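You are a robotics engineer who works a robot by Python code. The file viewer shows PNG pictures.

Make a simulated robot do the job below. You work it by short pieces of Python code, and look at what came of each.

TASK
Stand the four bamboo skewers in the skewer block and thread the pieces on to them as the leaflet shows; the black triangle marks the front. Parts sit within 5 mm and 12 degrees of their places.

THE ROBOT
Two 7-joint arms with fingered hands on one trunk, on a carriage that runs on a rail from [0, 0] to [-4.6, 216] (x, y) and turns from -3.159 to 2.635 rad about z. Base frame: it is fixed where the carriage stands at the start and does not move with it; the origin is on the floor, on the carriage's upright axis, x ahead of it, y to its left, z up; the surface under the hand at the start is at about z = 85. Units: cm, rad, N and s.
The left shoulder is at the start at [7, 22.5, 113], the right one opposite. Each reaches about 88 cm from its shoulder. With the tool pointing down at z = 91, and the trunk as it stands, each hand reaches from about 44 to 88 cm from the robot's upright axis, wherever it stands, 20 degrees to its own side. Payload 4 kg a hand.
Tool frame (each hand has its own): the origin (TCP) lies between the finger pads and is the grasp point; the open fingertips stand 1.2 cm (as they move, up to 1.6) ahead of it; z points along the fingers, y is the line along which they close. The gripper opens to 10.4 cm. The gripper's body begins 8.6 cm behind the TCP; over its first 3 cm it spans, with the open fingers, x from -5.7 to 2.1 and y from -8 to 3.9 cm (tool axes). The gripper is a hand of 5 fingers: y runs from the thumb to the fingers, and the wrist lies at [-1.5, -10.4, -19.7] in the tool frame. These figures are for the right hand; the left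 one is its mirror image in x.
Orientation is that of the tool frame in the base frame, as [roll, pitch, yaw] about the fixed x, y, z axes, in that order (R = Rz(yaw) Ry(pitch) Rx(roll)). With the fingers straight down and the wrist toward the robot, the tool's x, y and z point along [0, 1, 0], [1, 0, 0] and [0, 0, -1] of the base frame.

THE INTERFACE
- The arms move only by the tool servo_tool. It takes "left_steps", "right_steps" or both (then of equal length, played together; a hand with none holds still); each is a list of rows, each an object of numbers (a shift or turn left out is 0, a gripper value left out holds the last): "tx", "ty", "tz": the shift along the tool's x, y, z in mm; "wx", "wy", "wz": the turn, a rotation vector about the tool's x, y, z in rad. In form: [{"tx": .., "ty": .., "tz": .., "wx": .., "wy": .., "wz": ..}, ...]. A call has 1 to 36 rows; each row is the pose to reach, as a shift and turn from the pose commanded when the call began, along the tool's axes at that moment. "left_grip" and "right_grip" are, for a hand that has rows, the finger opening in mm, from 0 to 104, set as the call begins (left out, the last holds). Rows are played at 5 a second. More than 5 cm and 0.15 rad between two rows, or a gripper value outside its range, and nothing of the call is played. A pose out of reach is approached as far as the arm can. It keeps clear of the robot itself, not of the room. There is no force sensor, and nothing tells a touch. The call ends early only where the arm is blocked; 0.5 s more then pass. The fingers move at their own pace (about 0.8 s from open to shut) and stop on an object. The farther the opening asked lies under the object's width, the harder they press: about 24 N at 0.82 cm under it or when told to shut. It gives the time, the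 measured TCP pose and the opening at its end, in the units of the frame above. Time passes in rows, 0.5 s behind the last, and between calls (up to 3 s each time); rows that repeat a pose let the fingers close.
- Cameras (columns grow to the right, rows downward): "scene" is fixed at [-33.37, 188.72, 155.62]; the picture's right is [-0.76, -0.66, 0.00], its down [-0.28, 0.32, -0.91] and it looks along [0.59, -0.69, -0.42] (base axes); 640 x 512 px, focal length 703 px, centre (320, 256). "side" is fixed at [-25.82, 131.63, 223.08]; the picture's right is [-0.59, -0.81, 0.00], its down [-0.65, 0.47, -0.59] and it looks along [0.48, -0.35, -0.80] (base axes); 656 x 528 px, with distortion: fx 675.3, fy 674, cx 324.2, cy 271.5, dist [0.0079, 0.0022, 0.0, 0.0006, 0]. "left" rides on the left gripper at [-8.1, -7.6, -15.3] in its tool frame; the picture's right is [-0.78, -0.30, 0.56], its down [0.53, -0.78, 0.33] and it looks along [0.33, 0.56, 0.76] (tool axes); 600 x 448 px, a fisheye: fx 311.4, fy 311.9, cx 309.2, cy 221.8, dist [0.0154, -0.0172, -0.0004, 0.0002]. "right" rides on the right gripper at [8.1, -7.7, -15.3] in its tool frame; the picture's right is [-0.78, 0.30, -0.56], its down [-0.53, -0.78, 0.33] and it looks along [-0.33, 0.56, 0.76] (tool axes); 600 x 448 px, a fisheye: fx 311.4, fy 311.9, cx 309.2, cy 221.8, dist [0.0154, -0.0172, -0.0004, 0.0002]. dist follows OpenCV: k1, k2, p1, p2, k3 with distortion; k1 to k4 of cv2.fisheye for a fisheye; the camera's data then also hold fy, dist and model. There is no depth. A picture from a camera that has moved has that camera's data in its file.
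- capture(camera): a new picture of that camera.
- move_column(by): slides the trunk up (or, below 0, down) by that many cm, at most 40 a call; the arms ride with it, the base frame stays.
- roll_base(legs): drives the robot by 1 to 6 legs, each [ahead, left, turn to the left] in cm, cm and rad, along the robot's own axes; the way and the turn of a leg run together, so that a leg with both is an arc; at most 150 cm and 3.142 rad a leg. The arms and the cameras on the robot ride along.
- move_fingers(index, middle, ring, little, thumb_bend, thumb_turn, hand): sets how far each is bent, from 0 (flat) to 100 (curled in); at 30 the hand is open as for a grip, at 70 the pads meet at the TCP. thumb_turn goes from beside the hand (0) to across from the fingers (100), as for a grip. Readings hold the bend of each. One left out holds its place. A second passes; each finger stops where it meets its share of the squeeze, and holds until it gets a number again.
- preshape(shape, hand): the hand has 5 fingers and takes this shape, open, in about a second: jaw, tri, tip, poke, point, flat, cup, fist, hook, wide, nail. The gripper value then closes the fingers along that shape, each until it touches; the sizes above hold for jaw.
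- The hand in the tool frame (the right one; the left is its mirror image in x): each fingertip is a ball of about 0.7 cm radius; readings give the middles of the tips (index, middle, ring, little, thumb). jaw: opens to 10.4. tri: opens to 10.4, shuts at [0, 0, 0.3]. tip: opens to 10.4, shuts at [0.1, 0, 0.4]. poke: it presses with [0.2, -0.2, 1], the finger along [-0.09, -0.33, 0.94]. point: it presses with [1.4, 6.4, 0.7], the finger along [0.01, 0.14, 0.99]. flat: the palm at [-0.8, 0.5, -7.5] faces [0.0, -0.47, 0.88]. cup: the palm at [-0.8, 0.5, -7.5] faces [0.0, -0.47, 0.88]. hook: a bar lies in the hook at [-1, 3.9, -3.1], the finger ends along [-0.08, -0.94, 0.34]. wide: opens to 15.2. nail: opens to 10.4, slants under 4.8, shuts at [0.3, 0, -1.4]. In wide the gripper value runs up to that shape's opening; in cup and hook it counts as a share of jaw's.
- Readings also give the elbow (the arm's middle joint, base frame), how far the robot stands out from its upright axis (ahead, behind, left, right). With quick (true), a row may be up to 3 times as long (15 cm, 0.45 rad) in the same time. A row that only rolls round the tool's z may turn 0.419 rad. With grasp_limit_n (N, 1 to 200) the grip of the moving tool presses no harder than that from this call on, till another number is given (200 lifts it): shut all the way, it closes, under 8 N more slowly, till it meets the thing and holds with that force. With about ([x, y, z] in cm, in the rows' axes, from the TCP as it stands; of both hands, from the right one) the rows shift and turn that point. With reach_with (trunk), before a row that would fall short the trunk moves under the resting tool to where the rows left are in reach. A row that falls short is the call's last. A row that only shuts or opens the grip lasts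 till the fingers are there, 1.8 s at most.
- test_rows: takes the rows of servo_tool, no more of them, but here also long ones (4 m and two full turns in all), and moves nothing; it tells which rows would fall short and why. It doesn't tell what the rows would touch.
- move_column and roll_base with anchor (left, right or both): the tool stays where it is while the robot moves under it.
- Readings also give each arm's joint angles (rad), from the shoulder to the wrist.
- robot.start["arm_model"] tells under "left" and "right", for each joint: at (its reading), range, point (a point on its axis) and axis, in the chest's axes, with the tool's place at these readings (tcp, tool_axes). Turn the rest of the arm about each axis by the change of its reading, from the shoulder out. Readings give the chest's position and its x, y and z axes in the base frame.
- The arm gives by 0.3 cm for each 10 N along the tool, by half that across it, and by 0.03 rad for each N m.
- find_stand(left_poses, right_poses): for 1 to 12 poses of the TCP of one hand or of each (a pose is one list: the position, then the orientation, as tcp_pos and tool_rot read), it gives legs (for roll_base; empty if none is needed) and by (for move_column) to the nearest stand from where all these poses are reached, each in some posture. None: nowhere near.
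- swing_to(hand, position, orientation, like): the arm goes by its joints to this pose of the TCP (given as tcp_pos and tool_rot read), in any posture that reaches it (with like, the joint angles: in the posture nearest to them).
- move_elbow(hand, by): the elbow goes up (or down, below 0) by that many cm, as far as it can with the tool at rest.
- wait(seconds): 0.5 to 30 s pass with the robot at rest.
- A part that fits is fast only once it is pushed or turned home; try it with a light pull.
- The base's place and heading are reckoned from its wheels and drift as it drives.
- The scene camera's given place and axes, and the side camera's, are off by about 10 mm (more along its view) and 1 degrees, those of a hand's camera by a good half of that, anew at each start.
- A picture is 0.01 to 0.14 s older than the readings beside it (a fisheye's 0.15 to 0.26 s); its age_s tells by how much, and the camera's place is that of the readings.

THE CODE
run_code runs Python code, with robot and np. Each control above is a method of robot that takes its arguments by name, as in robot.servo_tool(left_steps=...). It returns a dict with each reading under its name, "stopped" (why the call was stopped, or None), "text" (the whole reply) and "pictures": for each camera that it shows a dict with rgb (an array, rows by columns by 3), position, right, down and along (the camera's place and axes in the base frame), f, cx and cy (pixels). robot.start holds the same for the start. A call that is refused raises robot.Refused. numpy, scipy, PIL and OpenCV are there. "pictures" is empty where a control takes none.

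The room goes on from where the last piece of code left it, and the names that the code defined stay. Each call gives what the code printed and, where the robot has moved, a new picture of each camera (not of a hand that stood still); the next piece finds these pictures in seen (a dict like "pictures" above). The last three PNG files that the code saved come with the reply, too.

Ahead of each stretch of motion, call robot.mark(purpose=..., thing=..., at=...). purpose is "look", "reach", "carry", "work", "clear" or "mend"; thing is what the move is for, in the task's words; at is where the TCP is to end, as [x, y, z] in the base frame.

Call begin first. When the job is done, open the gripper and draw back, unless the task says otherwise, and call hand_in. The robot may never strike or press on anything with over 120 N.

Request:
begin()

```text
The code runs in /workdir/runs/start0.
time_s: 0.0
left_tcp_pos: [42.99, 45.39, 114.57]
left_tool_rot: [3.141, 0.0, 1.57]
left_opening: 10.39
left_shape: jaw
left_bend: [30.0, 30.0, 30.0, 30.0, 30.0, 97.0]
left_fingertips: [[-0.68, 5.83, 0.31], [1.04, 5.87, 0.42], [2.79, 6.02, 0.01], [4.24, 5.77, -1.83], [-0.08, -5.9, 0.15]]
left_joint angles: [0.482, 1.696, 0.119, 1.918, 1.672, -1.485, 0.361]
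left_elbow: [6.62, 56.13, 118.04]
right_tcp_pos: [52.03, 2.48, 119.76]
right_tool_rot: [-3.14, 0.001, 1.571]
right_opening: 10.37
right_shape: jaw
right_bend: [30.0, 30.0, 30.0, 30.0, 30.0, 97.0]
right_fingertips: [[0.62, 5.82, 0.33], [-1.06, 5.88, 0.38], [-2.81, 5.94, -0.04], [-4.29, 5.73, -1.97], [-0.01, -5.93, 0.24]]
right_joint angles: [2.033, 0.236, -1.323, 1.571, -1.752, 1.772, -1.848]
right_elbow: [36.71, -28.58, 128.4]
trunk travel left (down, up): [-62.5, 31.5]
robot x, y, heading: [0.05, -0.05, 0.002]
stands out: [59.6, 22.8, 238.2, 35.3]
chest position: [-0.02, -0.09, 113.02]
chest axes: [[1.0, 0.0, 0.0], [0.0, 1.0, 0.0], [0.0, 0.0, 1.0]]
at 0 s; pictures: scene, right, left, side
```

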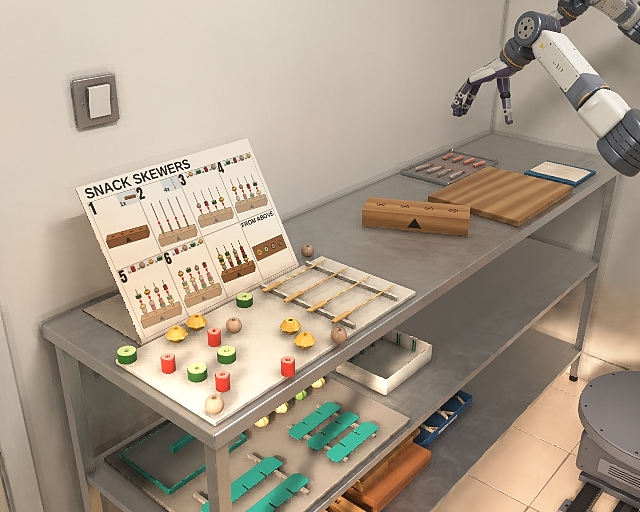

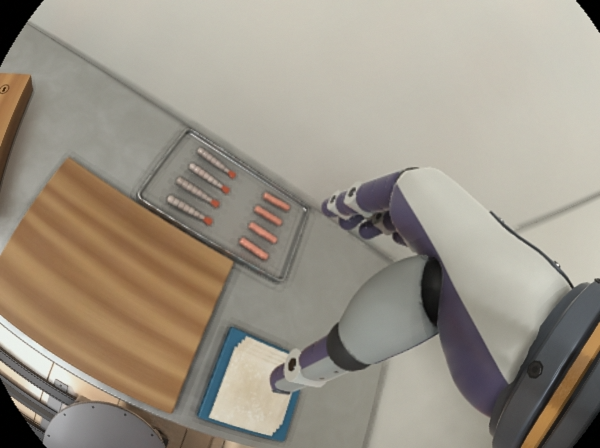

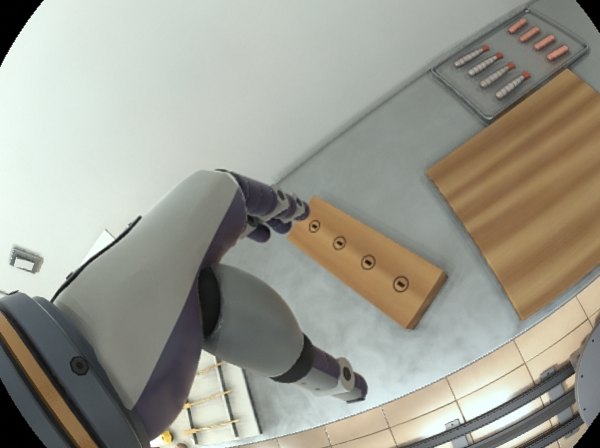

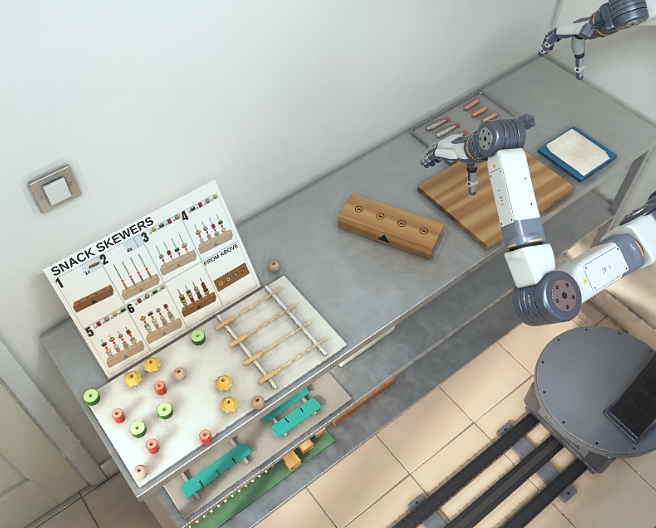

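```python
import numpy as np, cv2, json
from PIL import Image
print(robot.start.keys())
for k,v in robot.start.items():
    if k not in('pictures','text'): print(k,v)
for k,p in robot.start['pictures'].items():
    print(k,{a:b for a,b in p.items() if a!='rgb'})
def crop(p,box,s,name):
    im=Image.fromarray(p['rgb'] if isinstance(p,dict) else p).crop(box)
    im=im.resize((int(im.width*s),int(im.height*s)),Image.LANCZOS); im.save(name)
P0=robot.start['pictures']
crop(P0['scene'],(70,130,310,350),5,'a.png')
crop(P0['side'],(35,170,275,390),5,'b.png')
crop(P0['scene'],(100,230,430,430),4,'c.png')
```

```text
dict_keys(['stopped', 'text', 'time_s', 'left_tcp_pos', 'left_tool_rot', 'left_opening', 'left_shape', 'left_bend', 'left_fingertips', 'left_joint angles', 'left_elbow', 'right_tcp_pos', 'right_tool_rot', 'right_opening', 'right_shape', 'right_bend', 'right_fingertips', 'right_joint angles', 'right_elbow', 'trunk travel left (down, up)', 'robot x, y, heading', 'stands out', 'chest position', 'chest axes', 'pictures', 'arm_model'])
stopped None
time_s 0.0
left_tcp_pos [42.99, 45.39, 114.57]
left_tool_rot [3.141, 0.0, 1.57]
left_opening 10.39
left_shape jaw
left_bend [30.0, 30.0, 30.0, 30.0, 30.0, 97.0]
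left_fingertips [[-0.68, 5.83, 0.31], [1.04, 5.87, 0.42], [2.79, 6.02, 0.01], [4.24, 5.77, -1.83], [-0.08, -5.9, 0.15]]
left_joint angles [0.482, 1.696, 0.119, 1.918, 1.672, -1.485, 0.361]
left_elbow [6.62, 56.13, 118.04]
right_tcp_pos [52.03, 2.48, 119.76]
right_tool_rot [-3.14, 0.001, 1.571]
right_opening 10.37
right_shape jaw
right_bend [30.0, 30.0, 30.0, 30.0, 30.0, 97.0]
right_fingertips [[0.62, 5.82, 0.33], [-1.06, 5.88, 0.38], [-2.81, 5.94, -0.04], [-4.29, 5.73, -1.97], [-0.01, -5.93, 0.24]]
right_joint angles [2.033, 0.236, -1.323, 1.571, -1.752, 1.772, -1.848]
right_elbow [36.71, -28.58, 128.4]
trunk travel left (down, up) [-62.5, 31.5]
robot x, y, heading [0.05, -0.05, 0.002]
stands out [59.6, 22.8, 238.2, 35.3]
chest position [-0.02, -0.09, 113.02]
chest axes [[1.0, 0.0, 0.0], [0.0, 1.0, 0.0], [0.0, 0.0, 1.0]]
arm_model {'left': {'at': [0.48171, 1.69594, 0.11868, 1.91829, 1.6715, -1.48528, 0.36076], 'range': [[-1.15192, 2.96706], [-0.40143, 2.56563], [-2.56563, 2.56563], [0.03491, 2.51327], [-2.86234, 2.86234], [-2.00713, 2.00713], [-3.00197, 3.00197]], 'point': [[7.0, 15.5, 0.0], [7.0, 22.5, 0.0], [6.41, 32.62, 1.13], [6.68, 56.2, 4.89], [15.28, 54.46, 10.53], [32.6, 46.8, 21.25], [35.91, 46.8, 16.86]], 'axis': [[0.0, -1.0, 0.0], [0.8862, 0.0, 0.4634], [0.0579, -0.9922, -0.1107], [0.5614, 0.124, -0.8182], [-0.7958, 0.3518, -0.4928], [-0.282, -0.9356, -0.2125], [-0.6019, 0.0001, 0.7986]], 'slides': [False, False, False, False, False, False, False], 'tcp': [43.05, 45.3, 1.53], 'tool_axes': [[0.0001, 1.0, 0.0], [1.0, -0.0001, 0.0001], [0.0001, 0.0, -1.0]]}, 'right': {'at': [2.03383, 0.23632, -1.32279, 1.5701, -1.75266, 1.77238, -1.8483], 'range': [[-1.15192, 2.96706], [-0.40143, 2.56563], [-2.56563, 2.56563], [0.03491, 2.51327], [-2.86234, 2.86234], [-2.00713, 2.00713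], [-3.00197, 3.00197]], 'point': [[7.0, -15.5, 0.0], [7.0, -22.5, 0.0], [15.87, -24.89, 4.43], [36.76, -28.58, 15.41], [39.46, -19.4, 19.57], [41.5, 1.11, 26.56], [44.82, 1.11, 22.17]], 'axis': [[0.0, -1.0, 0.0], [0.4468, 0.0, -0.8946], [0.8698, -0.2341, 0.4344], [-0.4845, -0.2387, 0.8416], [0.094, 0.9423, 0.3214], [-0.7677, 0.2741, -0.5792], [0.6022, -0.0002, -0.7983]], 'slides': [False, False, False, False, False, False, False], 'tcp': [51.96, 2.6, 6.84], 'tool_axes': [[0.0002, 1.0, -0.0001], [1.0, -0.0002, 0.0005], [0.0005, -0.0001, -1.0]]}}
scene {'position': array([-33.37, 188.72, 155.62]), 'right': array([-0.7555, -0.6552,  0.    ]), 'down': array([-0.276 ,  0.3182, -0.907 ]), 'along': array([ 0.5942, -0.6852, -0.4212]), 'f': 703.4, 'cx': 320.0, 'cy': 256.0, 'age_s': 0.033}
right {'position': array([ 44.4 ,  10.77, 135.22]), 'right': array([ 0.2967, -0.7758,  0.5569]), 'down': array([-0.7762, -0.5356, -0.3326]), 'along': array([ 0.5564, -0.3336, -0.7611]), 'f': 311.4, 'cx': 309.2, 'cy': 221.8, 'fy': 311.9, 'dist': array([ 0.0154, -0.0172, -0.0004,  0.0002]), 'model': 'fisheye', 'age_s': 0.22}
left {'position': array([ 35.37,  37.09, 129.75]), 'right': array([-0.2969, -0.7759, -0.5566]), 'down': array([-0.7766,  0.5354, -0.3321]), 'along': array([ 0.5557,  0.3336, -0.7615]), 'f': 311.4, 'cx': 309.2, 'cy': 221.8, 'fy': 311.9, 'dist': array([ 0.0154, -0.0172, -0.0004,  0.0002]), 'model': 'fisheye', 'age_s': 0.193}
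side {'position': array([-25.82, 131.63, 223.08]), 'right': array([-0.5891, -0.8081,  0.    ]), 'down': array([-0.6495,  0.4735, -0.5949]), 'along': array([ 0.4807, -0.3504, -0.8038]), 'f': 675.3, 'cx': 324.2, 'cy': 271.5, 'fy': 674.0, 'dist': array([0.0079, 0.0022, 0.    , 0.0006, 0.    ]), 'model': 'radial', 'age_s': 0.039}
at 0 s; pictures: a.png, b.png, c.png
```

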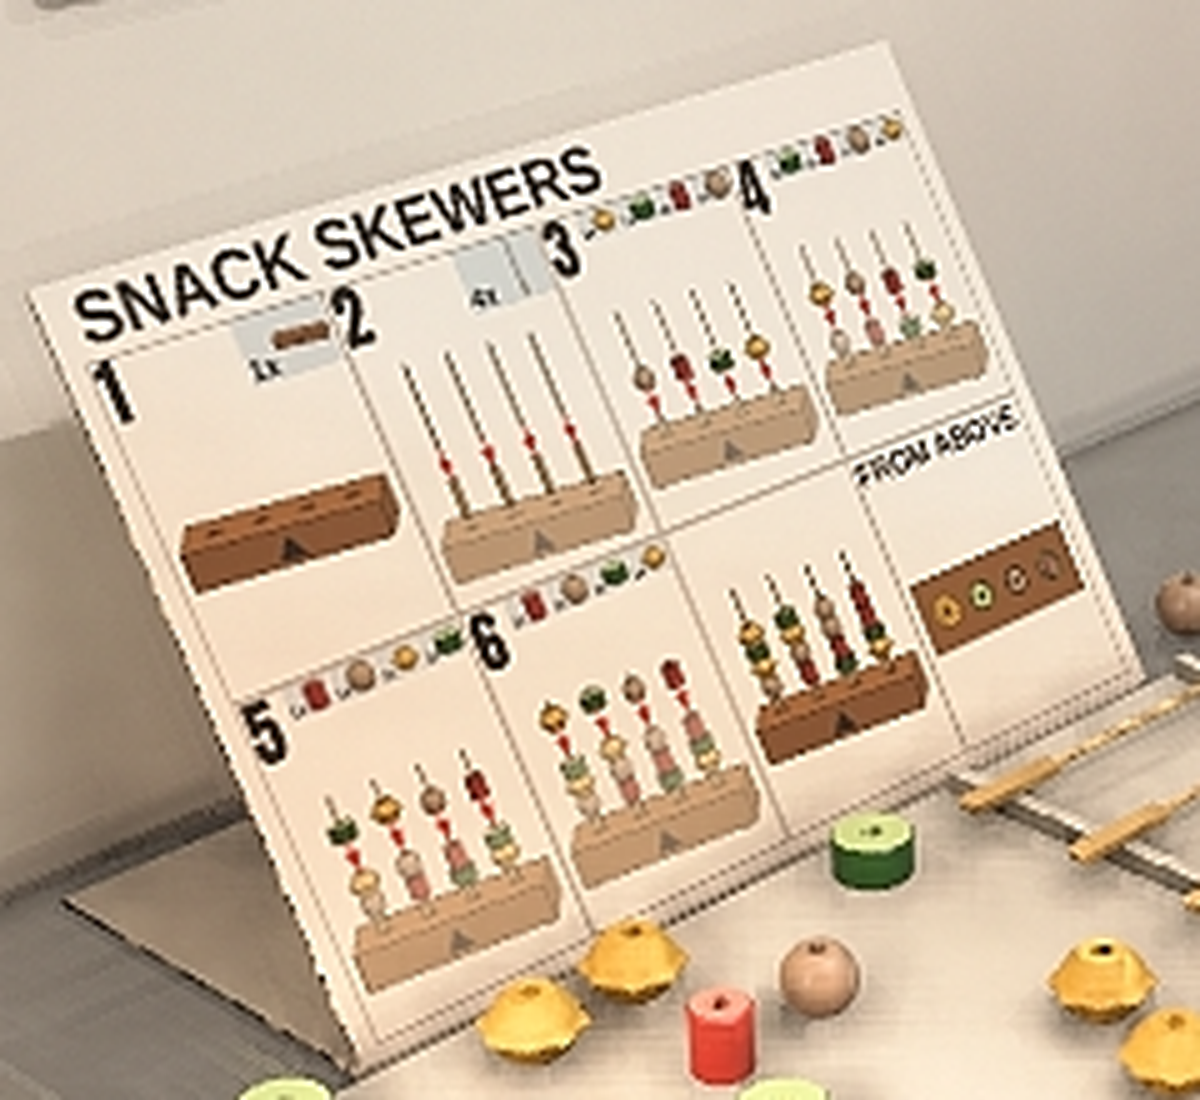

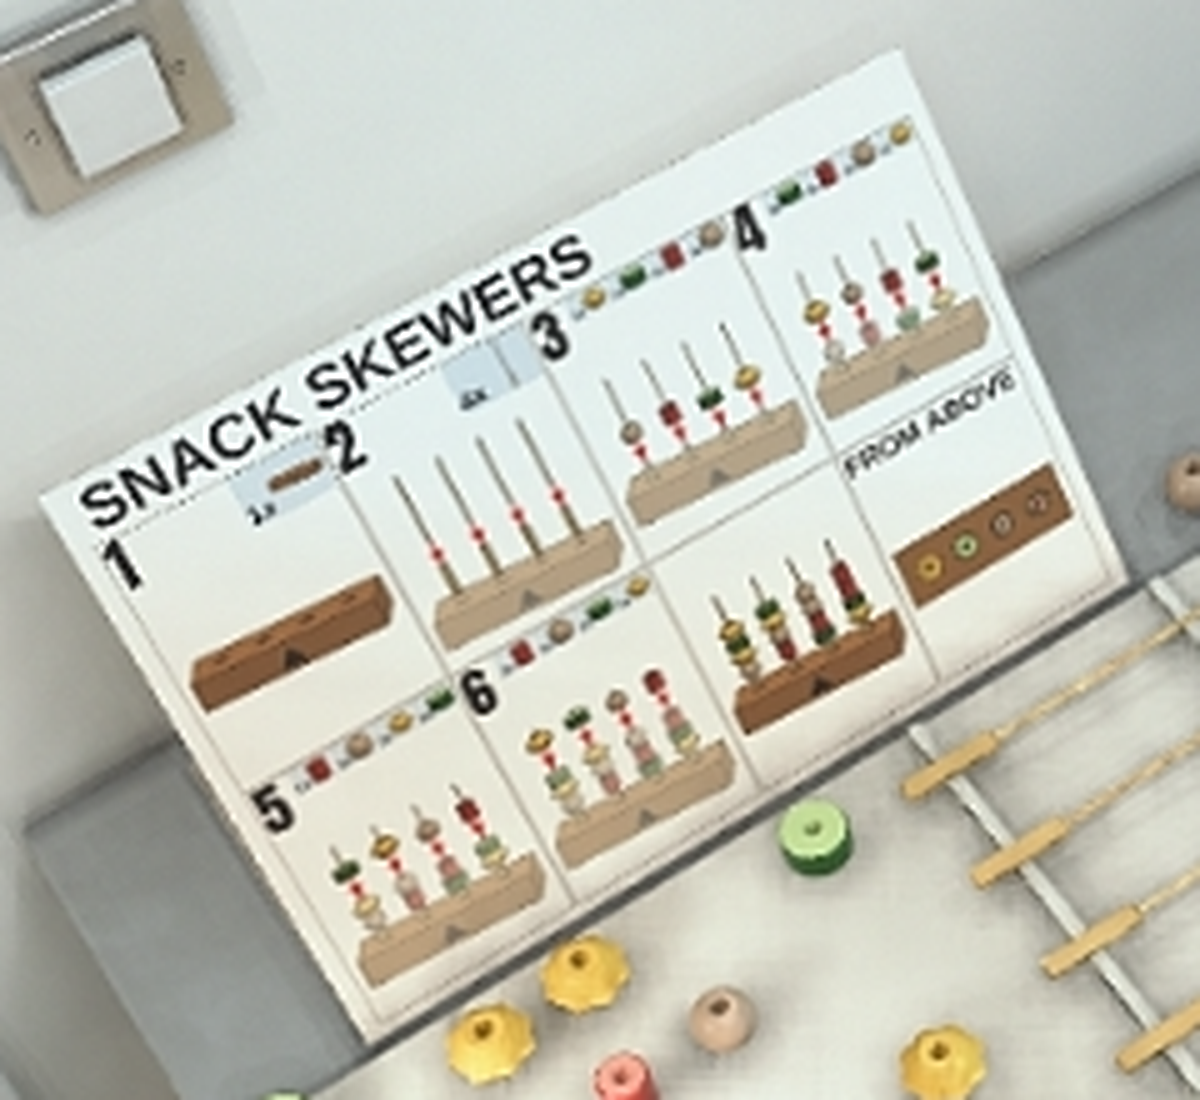

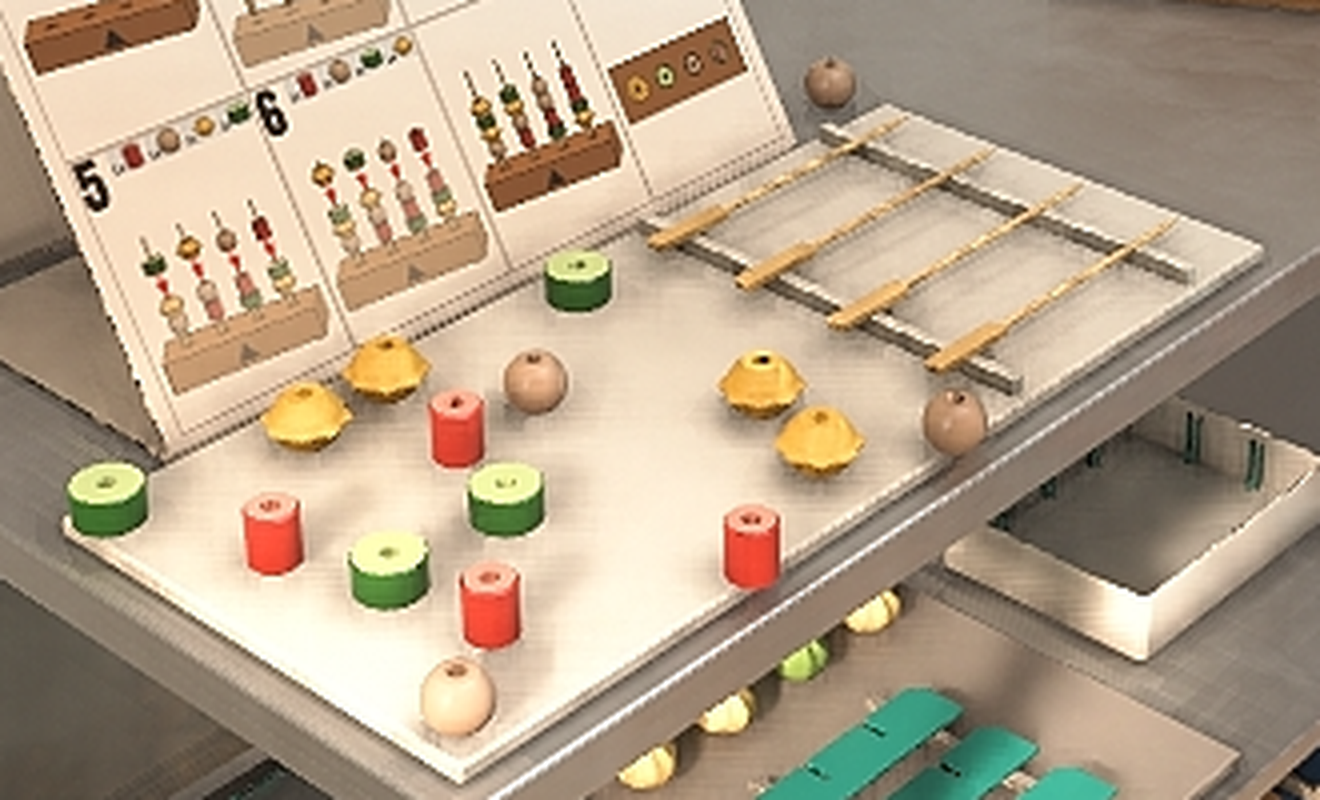

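```python
def avg(cam,n=8):
    acc=None
    for i in range(n):
        r=robot.capture(camera=cam)
        p=r['pictures'][cam]
        acc=p['rgb'].astype(float) if acc is None else acc+p['rgb']
    q=dict(p); q['rgb']=np.clip(acc/n,0,255).astype(np.uint8); return q
S0={c:avg(c) for c in ['scene','side','left','right']}
crop(S0['left'],(270,170,470,350),6,'a.png')
crop(S0['side'],(325,175,455,275),9,'b.png')
crop(S0['side'],(190,250,360,420),7,'c.png')
r=robot.capture(camera='side'); print(r['text'])
```

```text
taken
at 0 s; pictures: a.png, b.png, c.png
```

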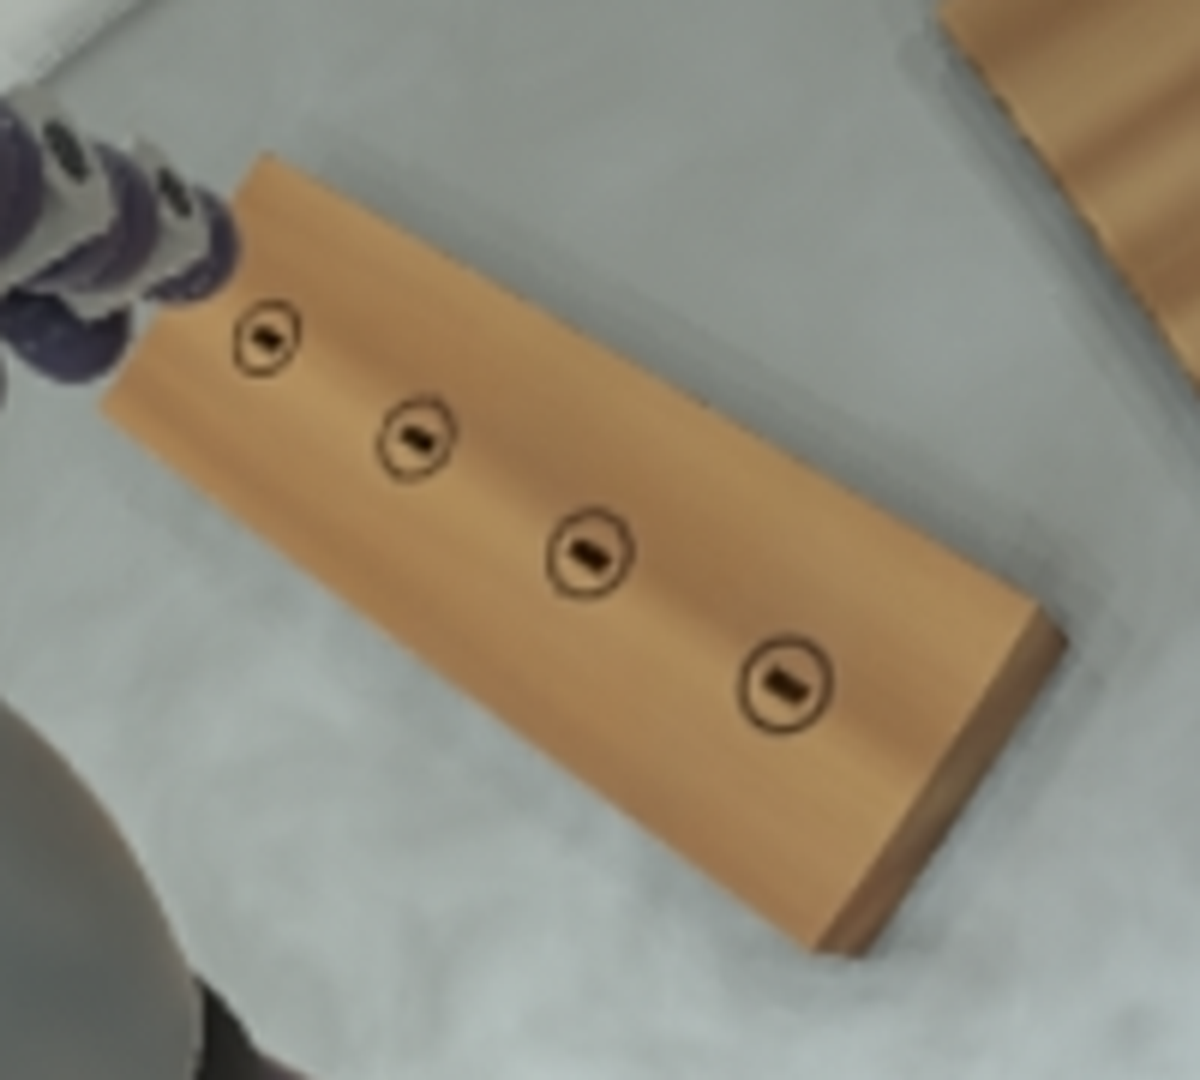

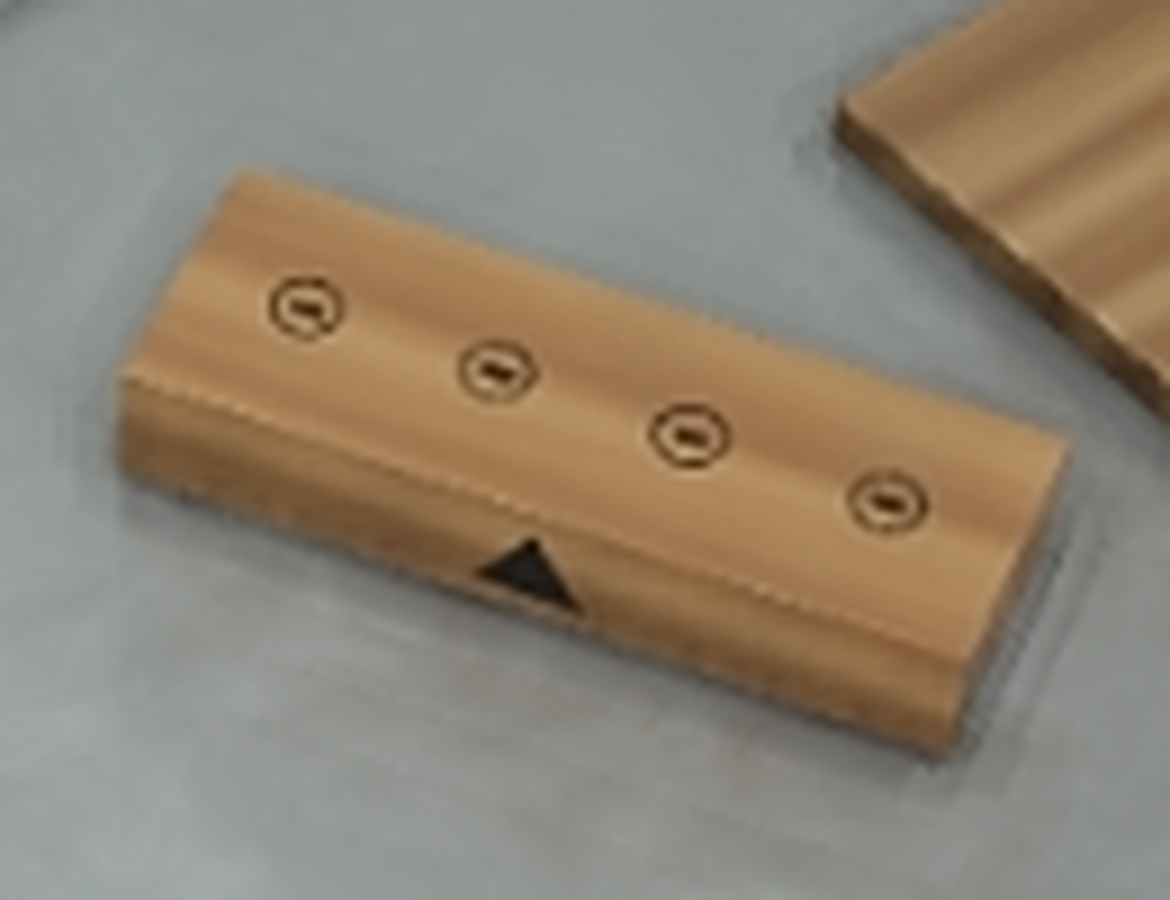

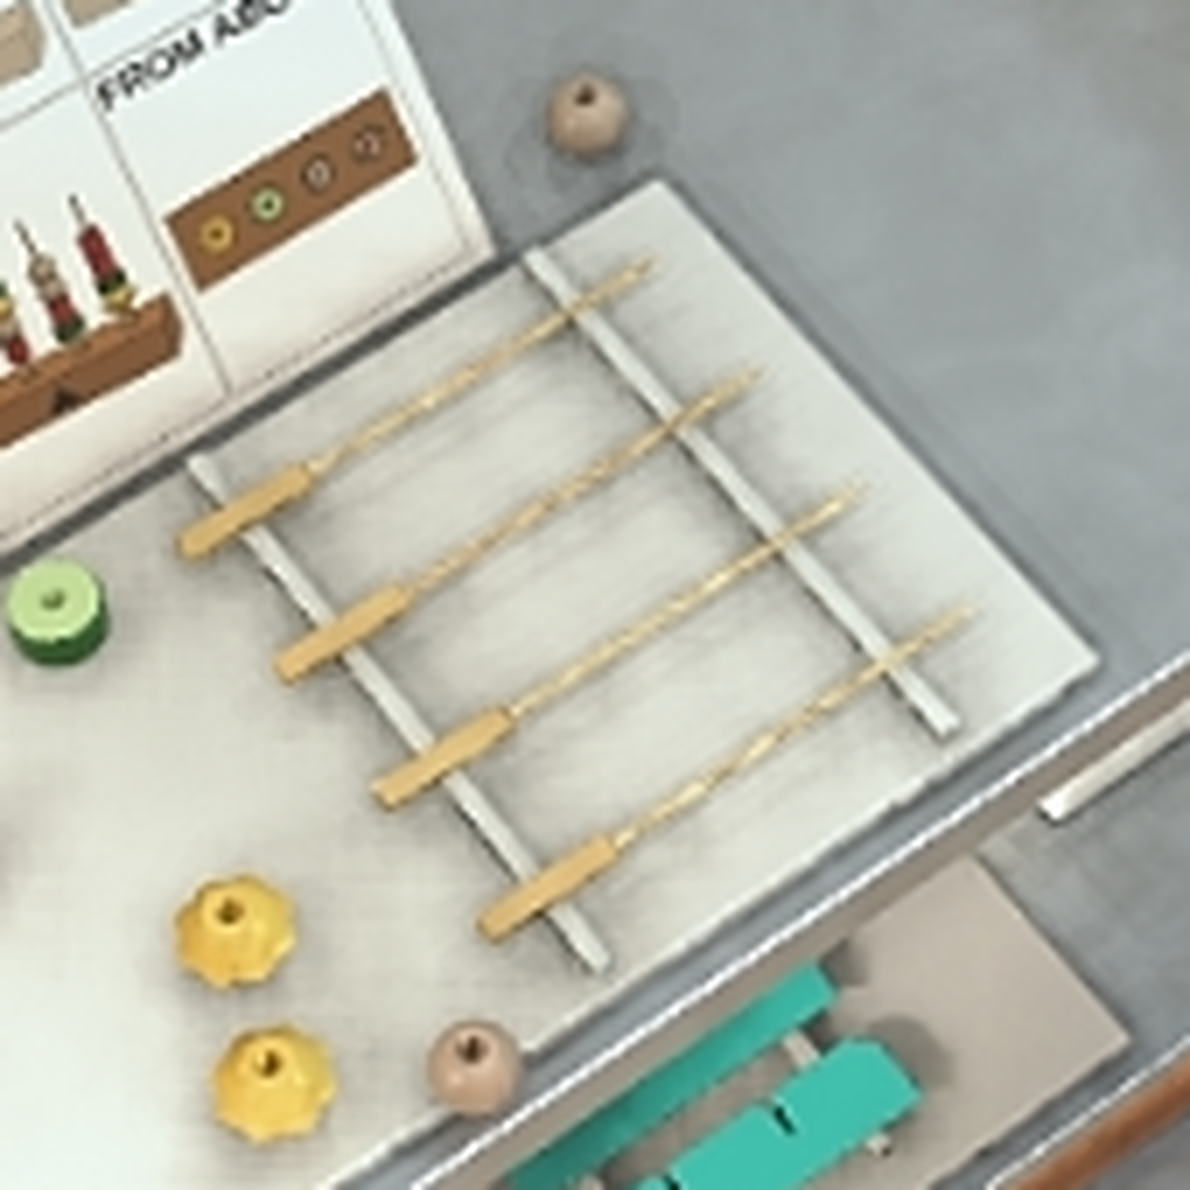

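```python
from scipy.spatial.transform import Rotation as Rot
from scipy.optimize import least_squares
def camR(p): 
    M=np.array([p['right'],p['down'],p['along']],float).T
    U,_,Vt=np.linalg.svd(M); return U@Vt
def proj(p,X,R=None,t=None):
    R=camR(p) if R is None else R; t=np.array(p['position']) if t is None else t
    X=np.atleast_2d(np.array(X,float)); c=(X-t)@R
    fx=p['f']; fy=p.get('fy',fx); m=p.get('model')
    if m=='fisheye':
        r=np.hypot(c[:,0],c[:,1]); th=np.arctan2(r,c[:,2]); k=p['dist']
        td=th*(1+k[0]*th**2+k[1]*th**4+k[2]*th**6+k[3]*th**8)
        x=c[:,0]/np.maximum(r,1e-9)*td; y=c[:,1]/np.maximum(r,1e-9)*td
    else:
        x=c[:,0]/c[:,2]; y=c[:,1]/c[:,2]
        if m=='radial':
            k1,k2,p1,p2,k3=p['dist']; r2=x*x+y*y; s=1+k1*r2+k2*r2**2+k3*r2**3
            x,y=x*s+2*p1*x*y+p2*(r2+2*x*x), y*s+p1*(r2+2*y*y)+2*p2*x*y
    return np.c_[fx*x+p['cx'],fy*y+p['cy']]
def ray(p,uv,R=None):
    R=camR(p) if R is None else R
    fx=p['f']; fy=p.get('fy',fx); m=p.get('model')
    x=(uv[0]-p['cx'])/fx; y=(uv[1]-p['cy'])/fy
    if m=='fisheye':
        td=np.hypot(x,y); th=td; k=p['dist']
        for i in range(20): th=td/(1+k[0]*th**2+k[1]*th**4+k[2]*th**6+k[3]*th**8)
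        d=np.array([x/max(td,1e-9)*np.sin(th),y/max(td,1e-9)*np.sin(th),np.cos(th)])
    else:
        if m=='radial':
            k1,k2,p1,p2,k3=p['dist']; x0,y0=x,y
            for i in range(10):
                r2=x*x+y*y; s=1+k1*r2+k2*r2**2+k3*r2**3
                x,y=(x0-2*p1*x*y-p2*(r2+2*x*x))/s,(y0-p1*(r2+2*y*y)-2*p2*x*y)/s
        d=np.array([x,y,1.]); d/=np.linalg.norm(d)
    return R@d
def onz(p,uv,z):
    d=ray(p,uv); o=np.array(p['position']); return o+d*(z-o[2])/d[2]
def tri(obs):
    A=np.zeros((3,3)); b=np.zeros(3); L=[]
    for p,uv in obs:
        d=ray(p,uv); o=np.array(p['position']); M=np.eye(3)-np.outer(d,d); A+=M; b+=M@o; L.append((M,o))
    X=np.linalg.solve(A,b); return X,[round(float(np.linalg.norm(M@(X-o))),2) for M,o in L]
def c2(uv,box,s): return (box[0]+uv[0]/s-0.5, box[1]+uv[1]/s-0.5)
np.set_printoptions(precision=2,suppress=True)
hl=[c2(u,(270,170),6) for u in [(267,338),(417,439),(590,554),(787,685)]]
hs=[c2(u,(325,175),9) for u in [(306,307),(497,371),(690,436),(887,503)]]
for a,b in zip(hl,hs): print(tri([(S0['left'],a),(S0['side'],b)]))
crop(S0['scene'],(350,185,480,245),9,'a.png')
crop(S0['scene'],(250,235,420,350),7,'b.png')
crop(S0['side'],(75,320,285,490),6,'c.png')
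```

```text
(array([64.34, 54.27, 89.71]), [0.82, 0.82])
(array([58.96, 51.35, 89.89]), [0.85, 0.85])
(array([53.62, 48.44, 90.1 ]), [0.89, 0.89])
(array([48.26, 45.54, 90.36]), [0.91, 0.91])
at 0 s; pictures: a.png, b.png, c.png
```

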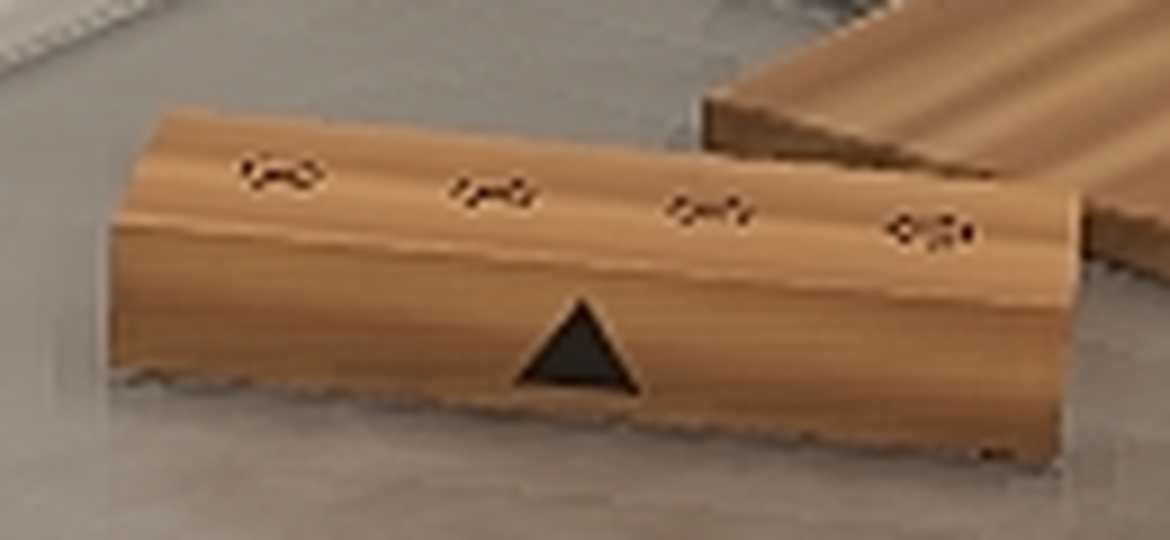

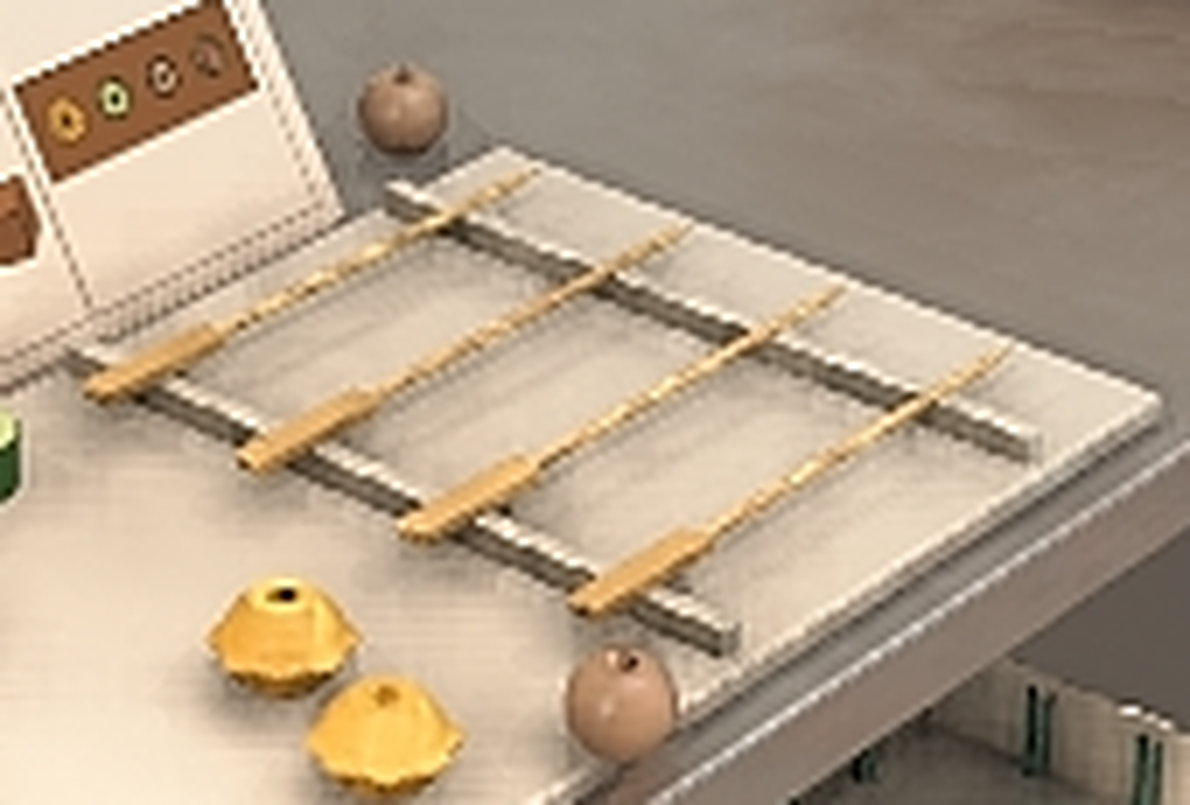

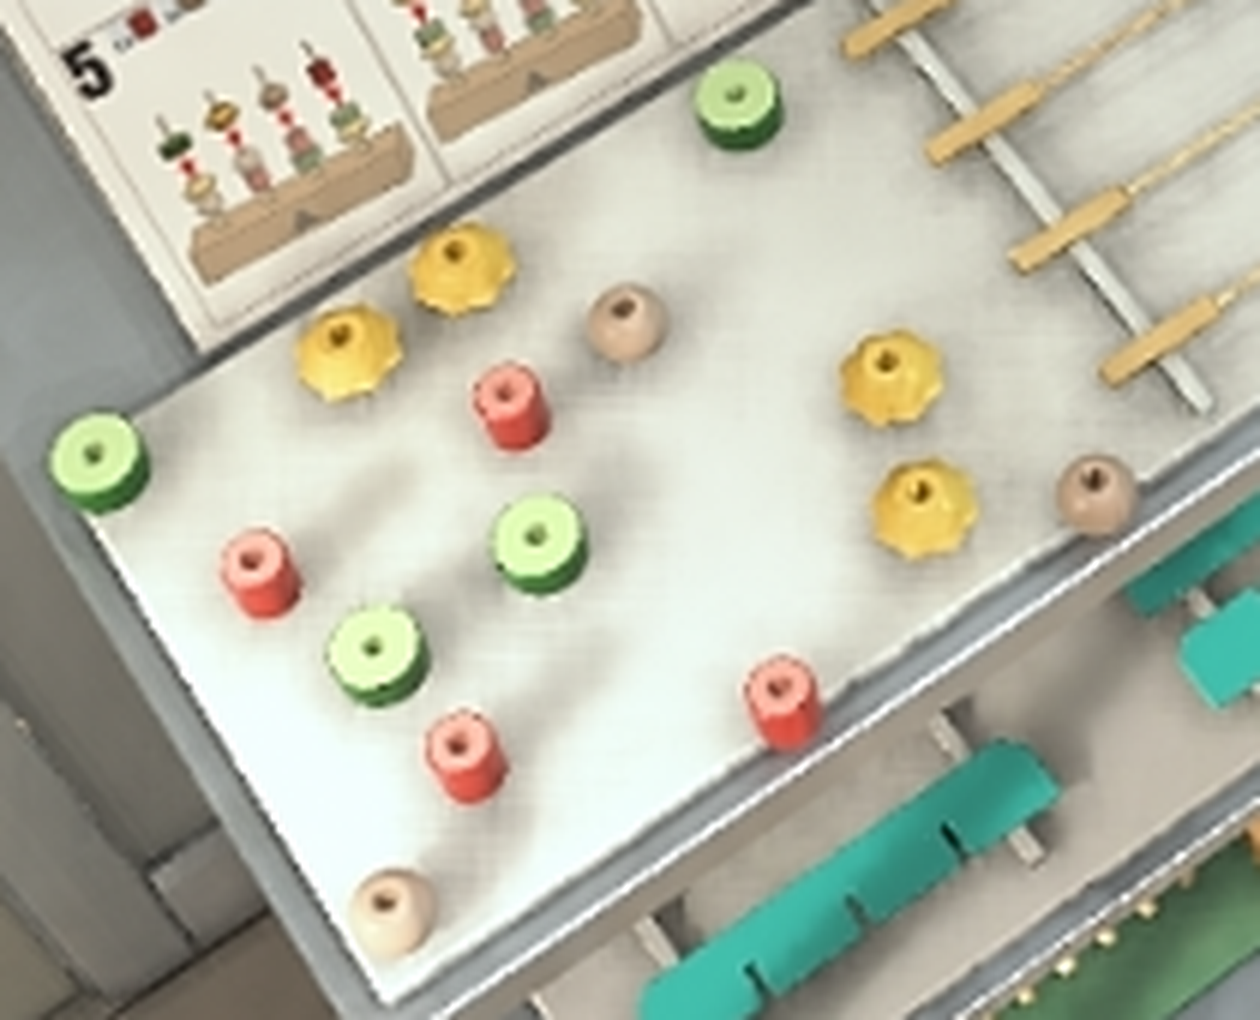

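```python
OBS={}
def add(name,cam,uv): OBS.setdefault(name,{})[cam]=uv
for n,u in dict(G1=(578,265),G2=(107,483),G3=(506,483),G4=(388,552),Y1=(387,343),Y2=(305,390),Y3=(762,360),Y4=(822,413),R1=(457,402),R2=(271,505),R3=(490,577),R4=(752,518),B1=(535,381),B2=(457,697),B3=(954,423),B4=(829,82),m1=(463,768),m2=(1263,247),m3=(888,103)).items(): add(n,'scene',c2(u,(100,230),4))
for n,u in dict(G1=(736,94),G2=(94,454),G3=(536,536),G4=(373,648),Y1=(455,251),Y2=(339,335),Y3=(886,361),Y4=(921,490),R1=(505,392),R2=(251,560),R3=(457,745),R4=(779,688),B1=(627,323),B2=(393,912),B3=(1097,494),m1=(388,1000)).items(): add(n,'side',c2(u,(75,320),6))
for n,u in dict(B4=(588,115),e1=(185,549),e2=(281,673),e3=(381,799),e4=(484,931),s1=(305,475),s2=(405,595),s3=(508,720),s4=(613,849),t1=(655,262),t2=(760,373),t3=(866,487),t4=(976,606),m2=(1100,657),m3=(660,178)).items(): add(n,'side',c2(u,(190,250),7))
for n,u in dict(e1=(90,390),e2=(245,462),e3=(405,530),e4=(577,606),s1=(218,334),s2=(372,398),s3=(533,465),s4=(705,540),t1=(540,172),t2=(692,227),t3=(848,288),t4=(1012,347)).items(): add(n,'scene',c2(u,(250,235),7))
for i in range(4):
    add(f'h{i+1}','left',hl[i]); add(f'h{i+1}','side',hs[i])
for n,u in dict(h1=(282,173),h2=(494,192),h3=(710,211),h4=(930,231),kBL=(166,108),kFL=(113,220),kFR=(1068,305),kBR=(1084,190),kFLb=(112,368),kFRb=(1055,466),cb=(705,97)).items(): add(n,'scene',c2(u,(350,185),9))
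for n,u in dict(kBL=(243,168),kFL=(120,376),kFR=(968,660),kBR=(1073,440),kFLb=(121,468),kFRb=(945,760),cb=(842,100)).items(): add(n,'side',c2(u,(325,175),9))
for n,u in dict(kBL=(268,150),kFL=(97,405),kFR=(815,952),kBR=(1038,603),kFRb=(866,955),cb=(938,14)).items(): add(n,'left',c2(u,(270,170),6))
cams=['scene','side','left']
names=list(OBS)
X0=np.array([tri([(S0[c],uv) for c,uv in OBS[n].items()])[0] for n in names])
def adj(p,v):
    q=dict(p); R=Rot.from_rotvec(v[:3]).as_matrix()@camR(p)
    q['right'],q['down'],q['along']=R.T; q['position']=np.array(p['position'])+v[3:6]; return q
def res(x):
    r=[]; C={c:adj(S0[c],x[6*i:6*i+6]) for i,c in enumerate(cams)}
    X=dict(zip(names,x[18:].reshape(-1,3)))
    for n in names:
        for c,uv in OBS[n].items(): r+=list((proj(C[c],X[n])[0]-uv)/0.4)
    for i,c in enumerate(cams):
        s=0.6 if c=='left' else 1
        r+=list(x[6*i:6*i+3]/(0.012*s))+list(x[6*i+3:6*i+6]/(0.8*s))
    for g in [['h1','h2','h3','h4','kBL','kFL','kFR','kBR'],['G1','G2','G3','G4'],['R1','R2','R3','R4'],['m1','m2','m3'],['B1','B2','B3'],['s1','s2','s3','s4']]:
        z=np.array([X[n][2] for n in g]); r+=list((z-z.mean())/0.03)
    r+=list((X['kFR'][:2]-X['kFRb'][:2])/0.05)+list((X['kFL'][:2]-X['kFLb'][:2])/0.05)
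    r+=[(X['kFRb'][2]-85)/0.7,(X['m1'][2]-X['kFRb'][2]-0.4)/0.3]
    return np.array(r)
sol=least_squares(res,np.r_[np.zeros(18),X0.ravel()],loss='soft_l1')
print(sol.cost); print(sol.x[:18].reshape(3,6)*[57.3,57.3,57.3,1,1,1])
M=dict(zip(names,sol.x[18:].reshape(-1,3)))
for n in names: print(n,M[n])
CF={c:adj(S0[c],sol.x[6*i:6*i+6]) for i,c in enumerate(cams)}
```

```text
19.111779123868025
[[ 0.26  1.05  0.21  0.08 -0.03 -0.88]
 [ 0.5   0.23 -0.76 -0.16 -0.33  0.63]
 [-0.27  0.01  0.    0.03  0.12 -0.  ]]
G1 [ 56.73 107.17  87.64]
G2 [ 57.64 133.81  87.64]
G3 [ 45.01 122.43  87.64]
G4 [ 44.74 129.15  87.64]
Y1 [ 56.56 119.27  88.61]
Y2 [ 56.   124.41  88.65]
Y3 [ 42.91 108.72  88.51]
Y4 [ 37.62 110.48  88.71]
R1 [ 50.16 120.62  88.72]
R2 [ 49.76 131.11  88.72]
R3 [ 39.16 128.49  88.73]
R4 [ 34.24 118.48  88.73]
B1 [ 50.88 115.42  87.12]
B2 [ 35.96 133.11  87.11]
B3 [ 34.39 105.2   87.11]
B4 [63.65 81.1  86.22]
m1 [ 33.92 134.69  85.76]
m2 [34.8  79.97 85.76]
m3 [59.96 80.35 85.76]
e1 [ 56.14 102.62  87.23]
e2 [ 50.14 102.54  87.12]
e3 [ 44.15 102.5   87.26]
e4 [ 38.13 102.42  87.27]
s1 [55.99 97.72 87.24]
s2 [49.99 97.59 87.25]
s3 [43.99 97.48 87.25]
s4 [37.94 97.41 87.24]
t1 [56.11 83.13 87.19]
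t2 [50.11 82.93 87.21]
t3 [44.26 82.71 87.07]
t4 [38.28 82.6  87.16]
h1 [63.26 53.93 89.75]
h2 [58.03 51.07 89.75]
h3 [52.81 48.19 89.74]
h4 [47.54 45.29 89.74]
kBL [68.79 51.87 89.73]
kFL [64.62 59.71 89.74]
kFR [41.92 47.27 89.74]
kBR [46.19 39.49 89.73]
kFLb [64.61 59.69 85.31]
kFRb [41.94 47.28 85.08]
cb [61.84 34.02 86.84]
at 0 s; pictures: none, as the robot has not moved
```

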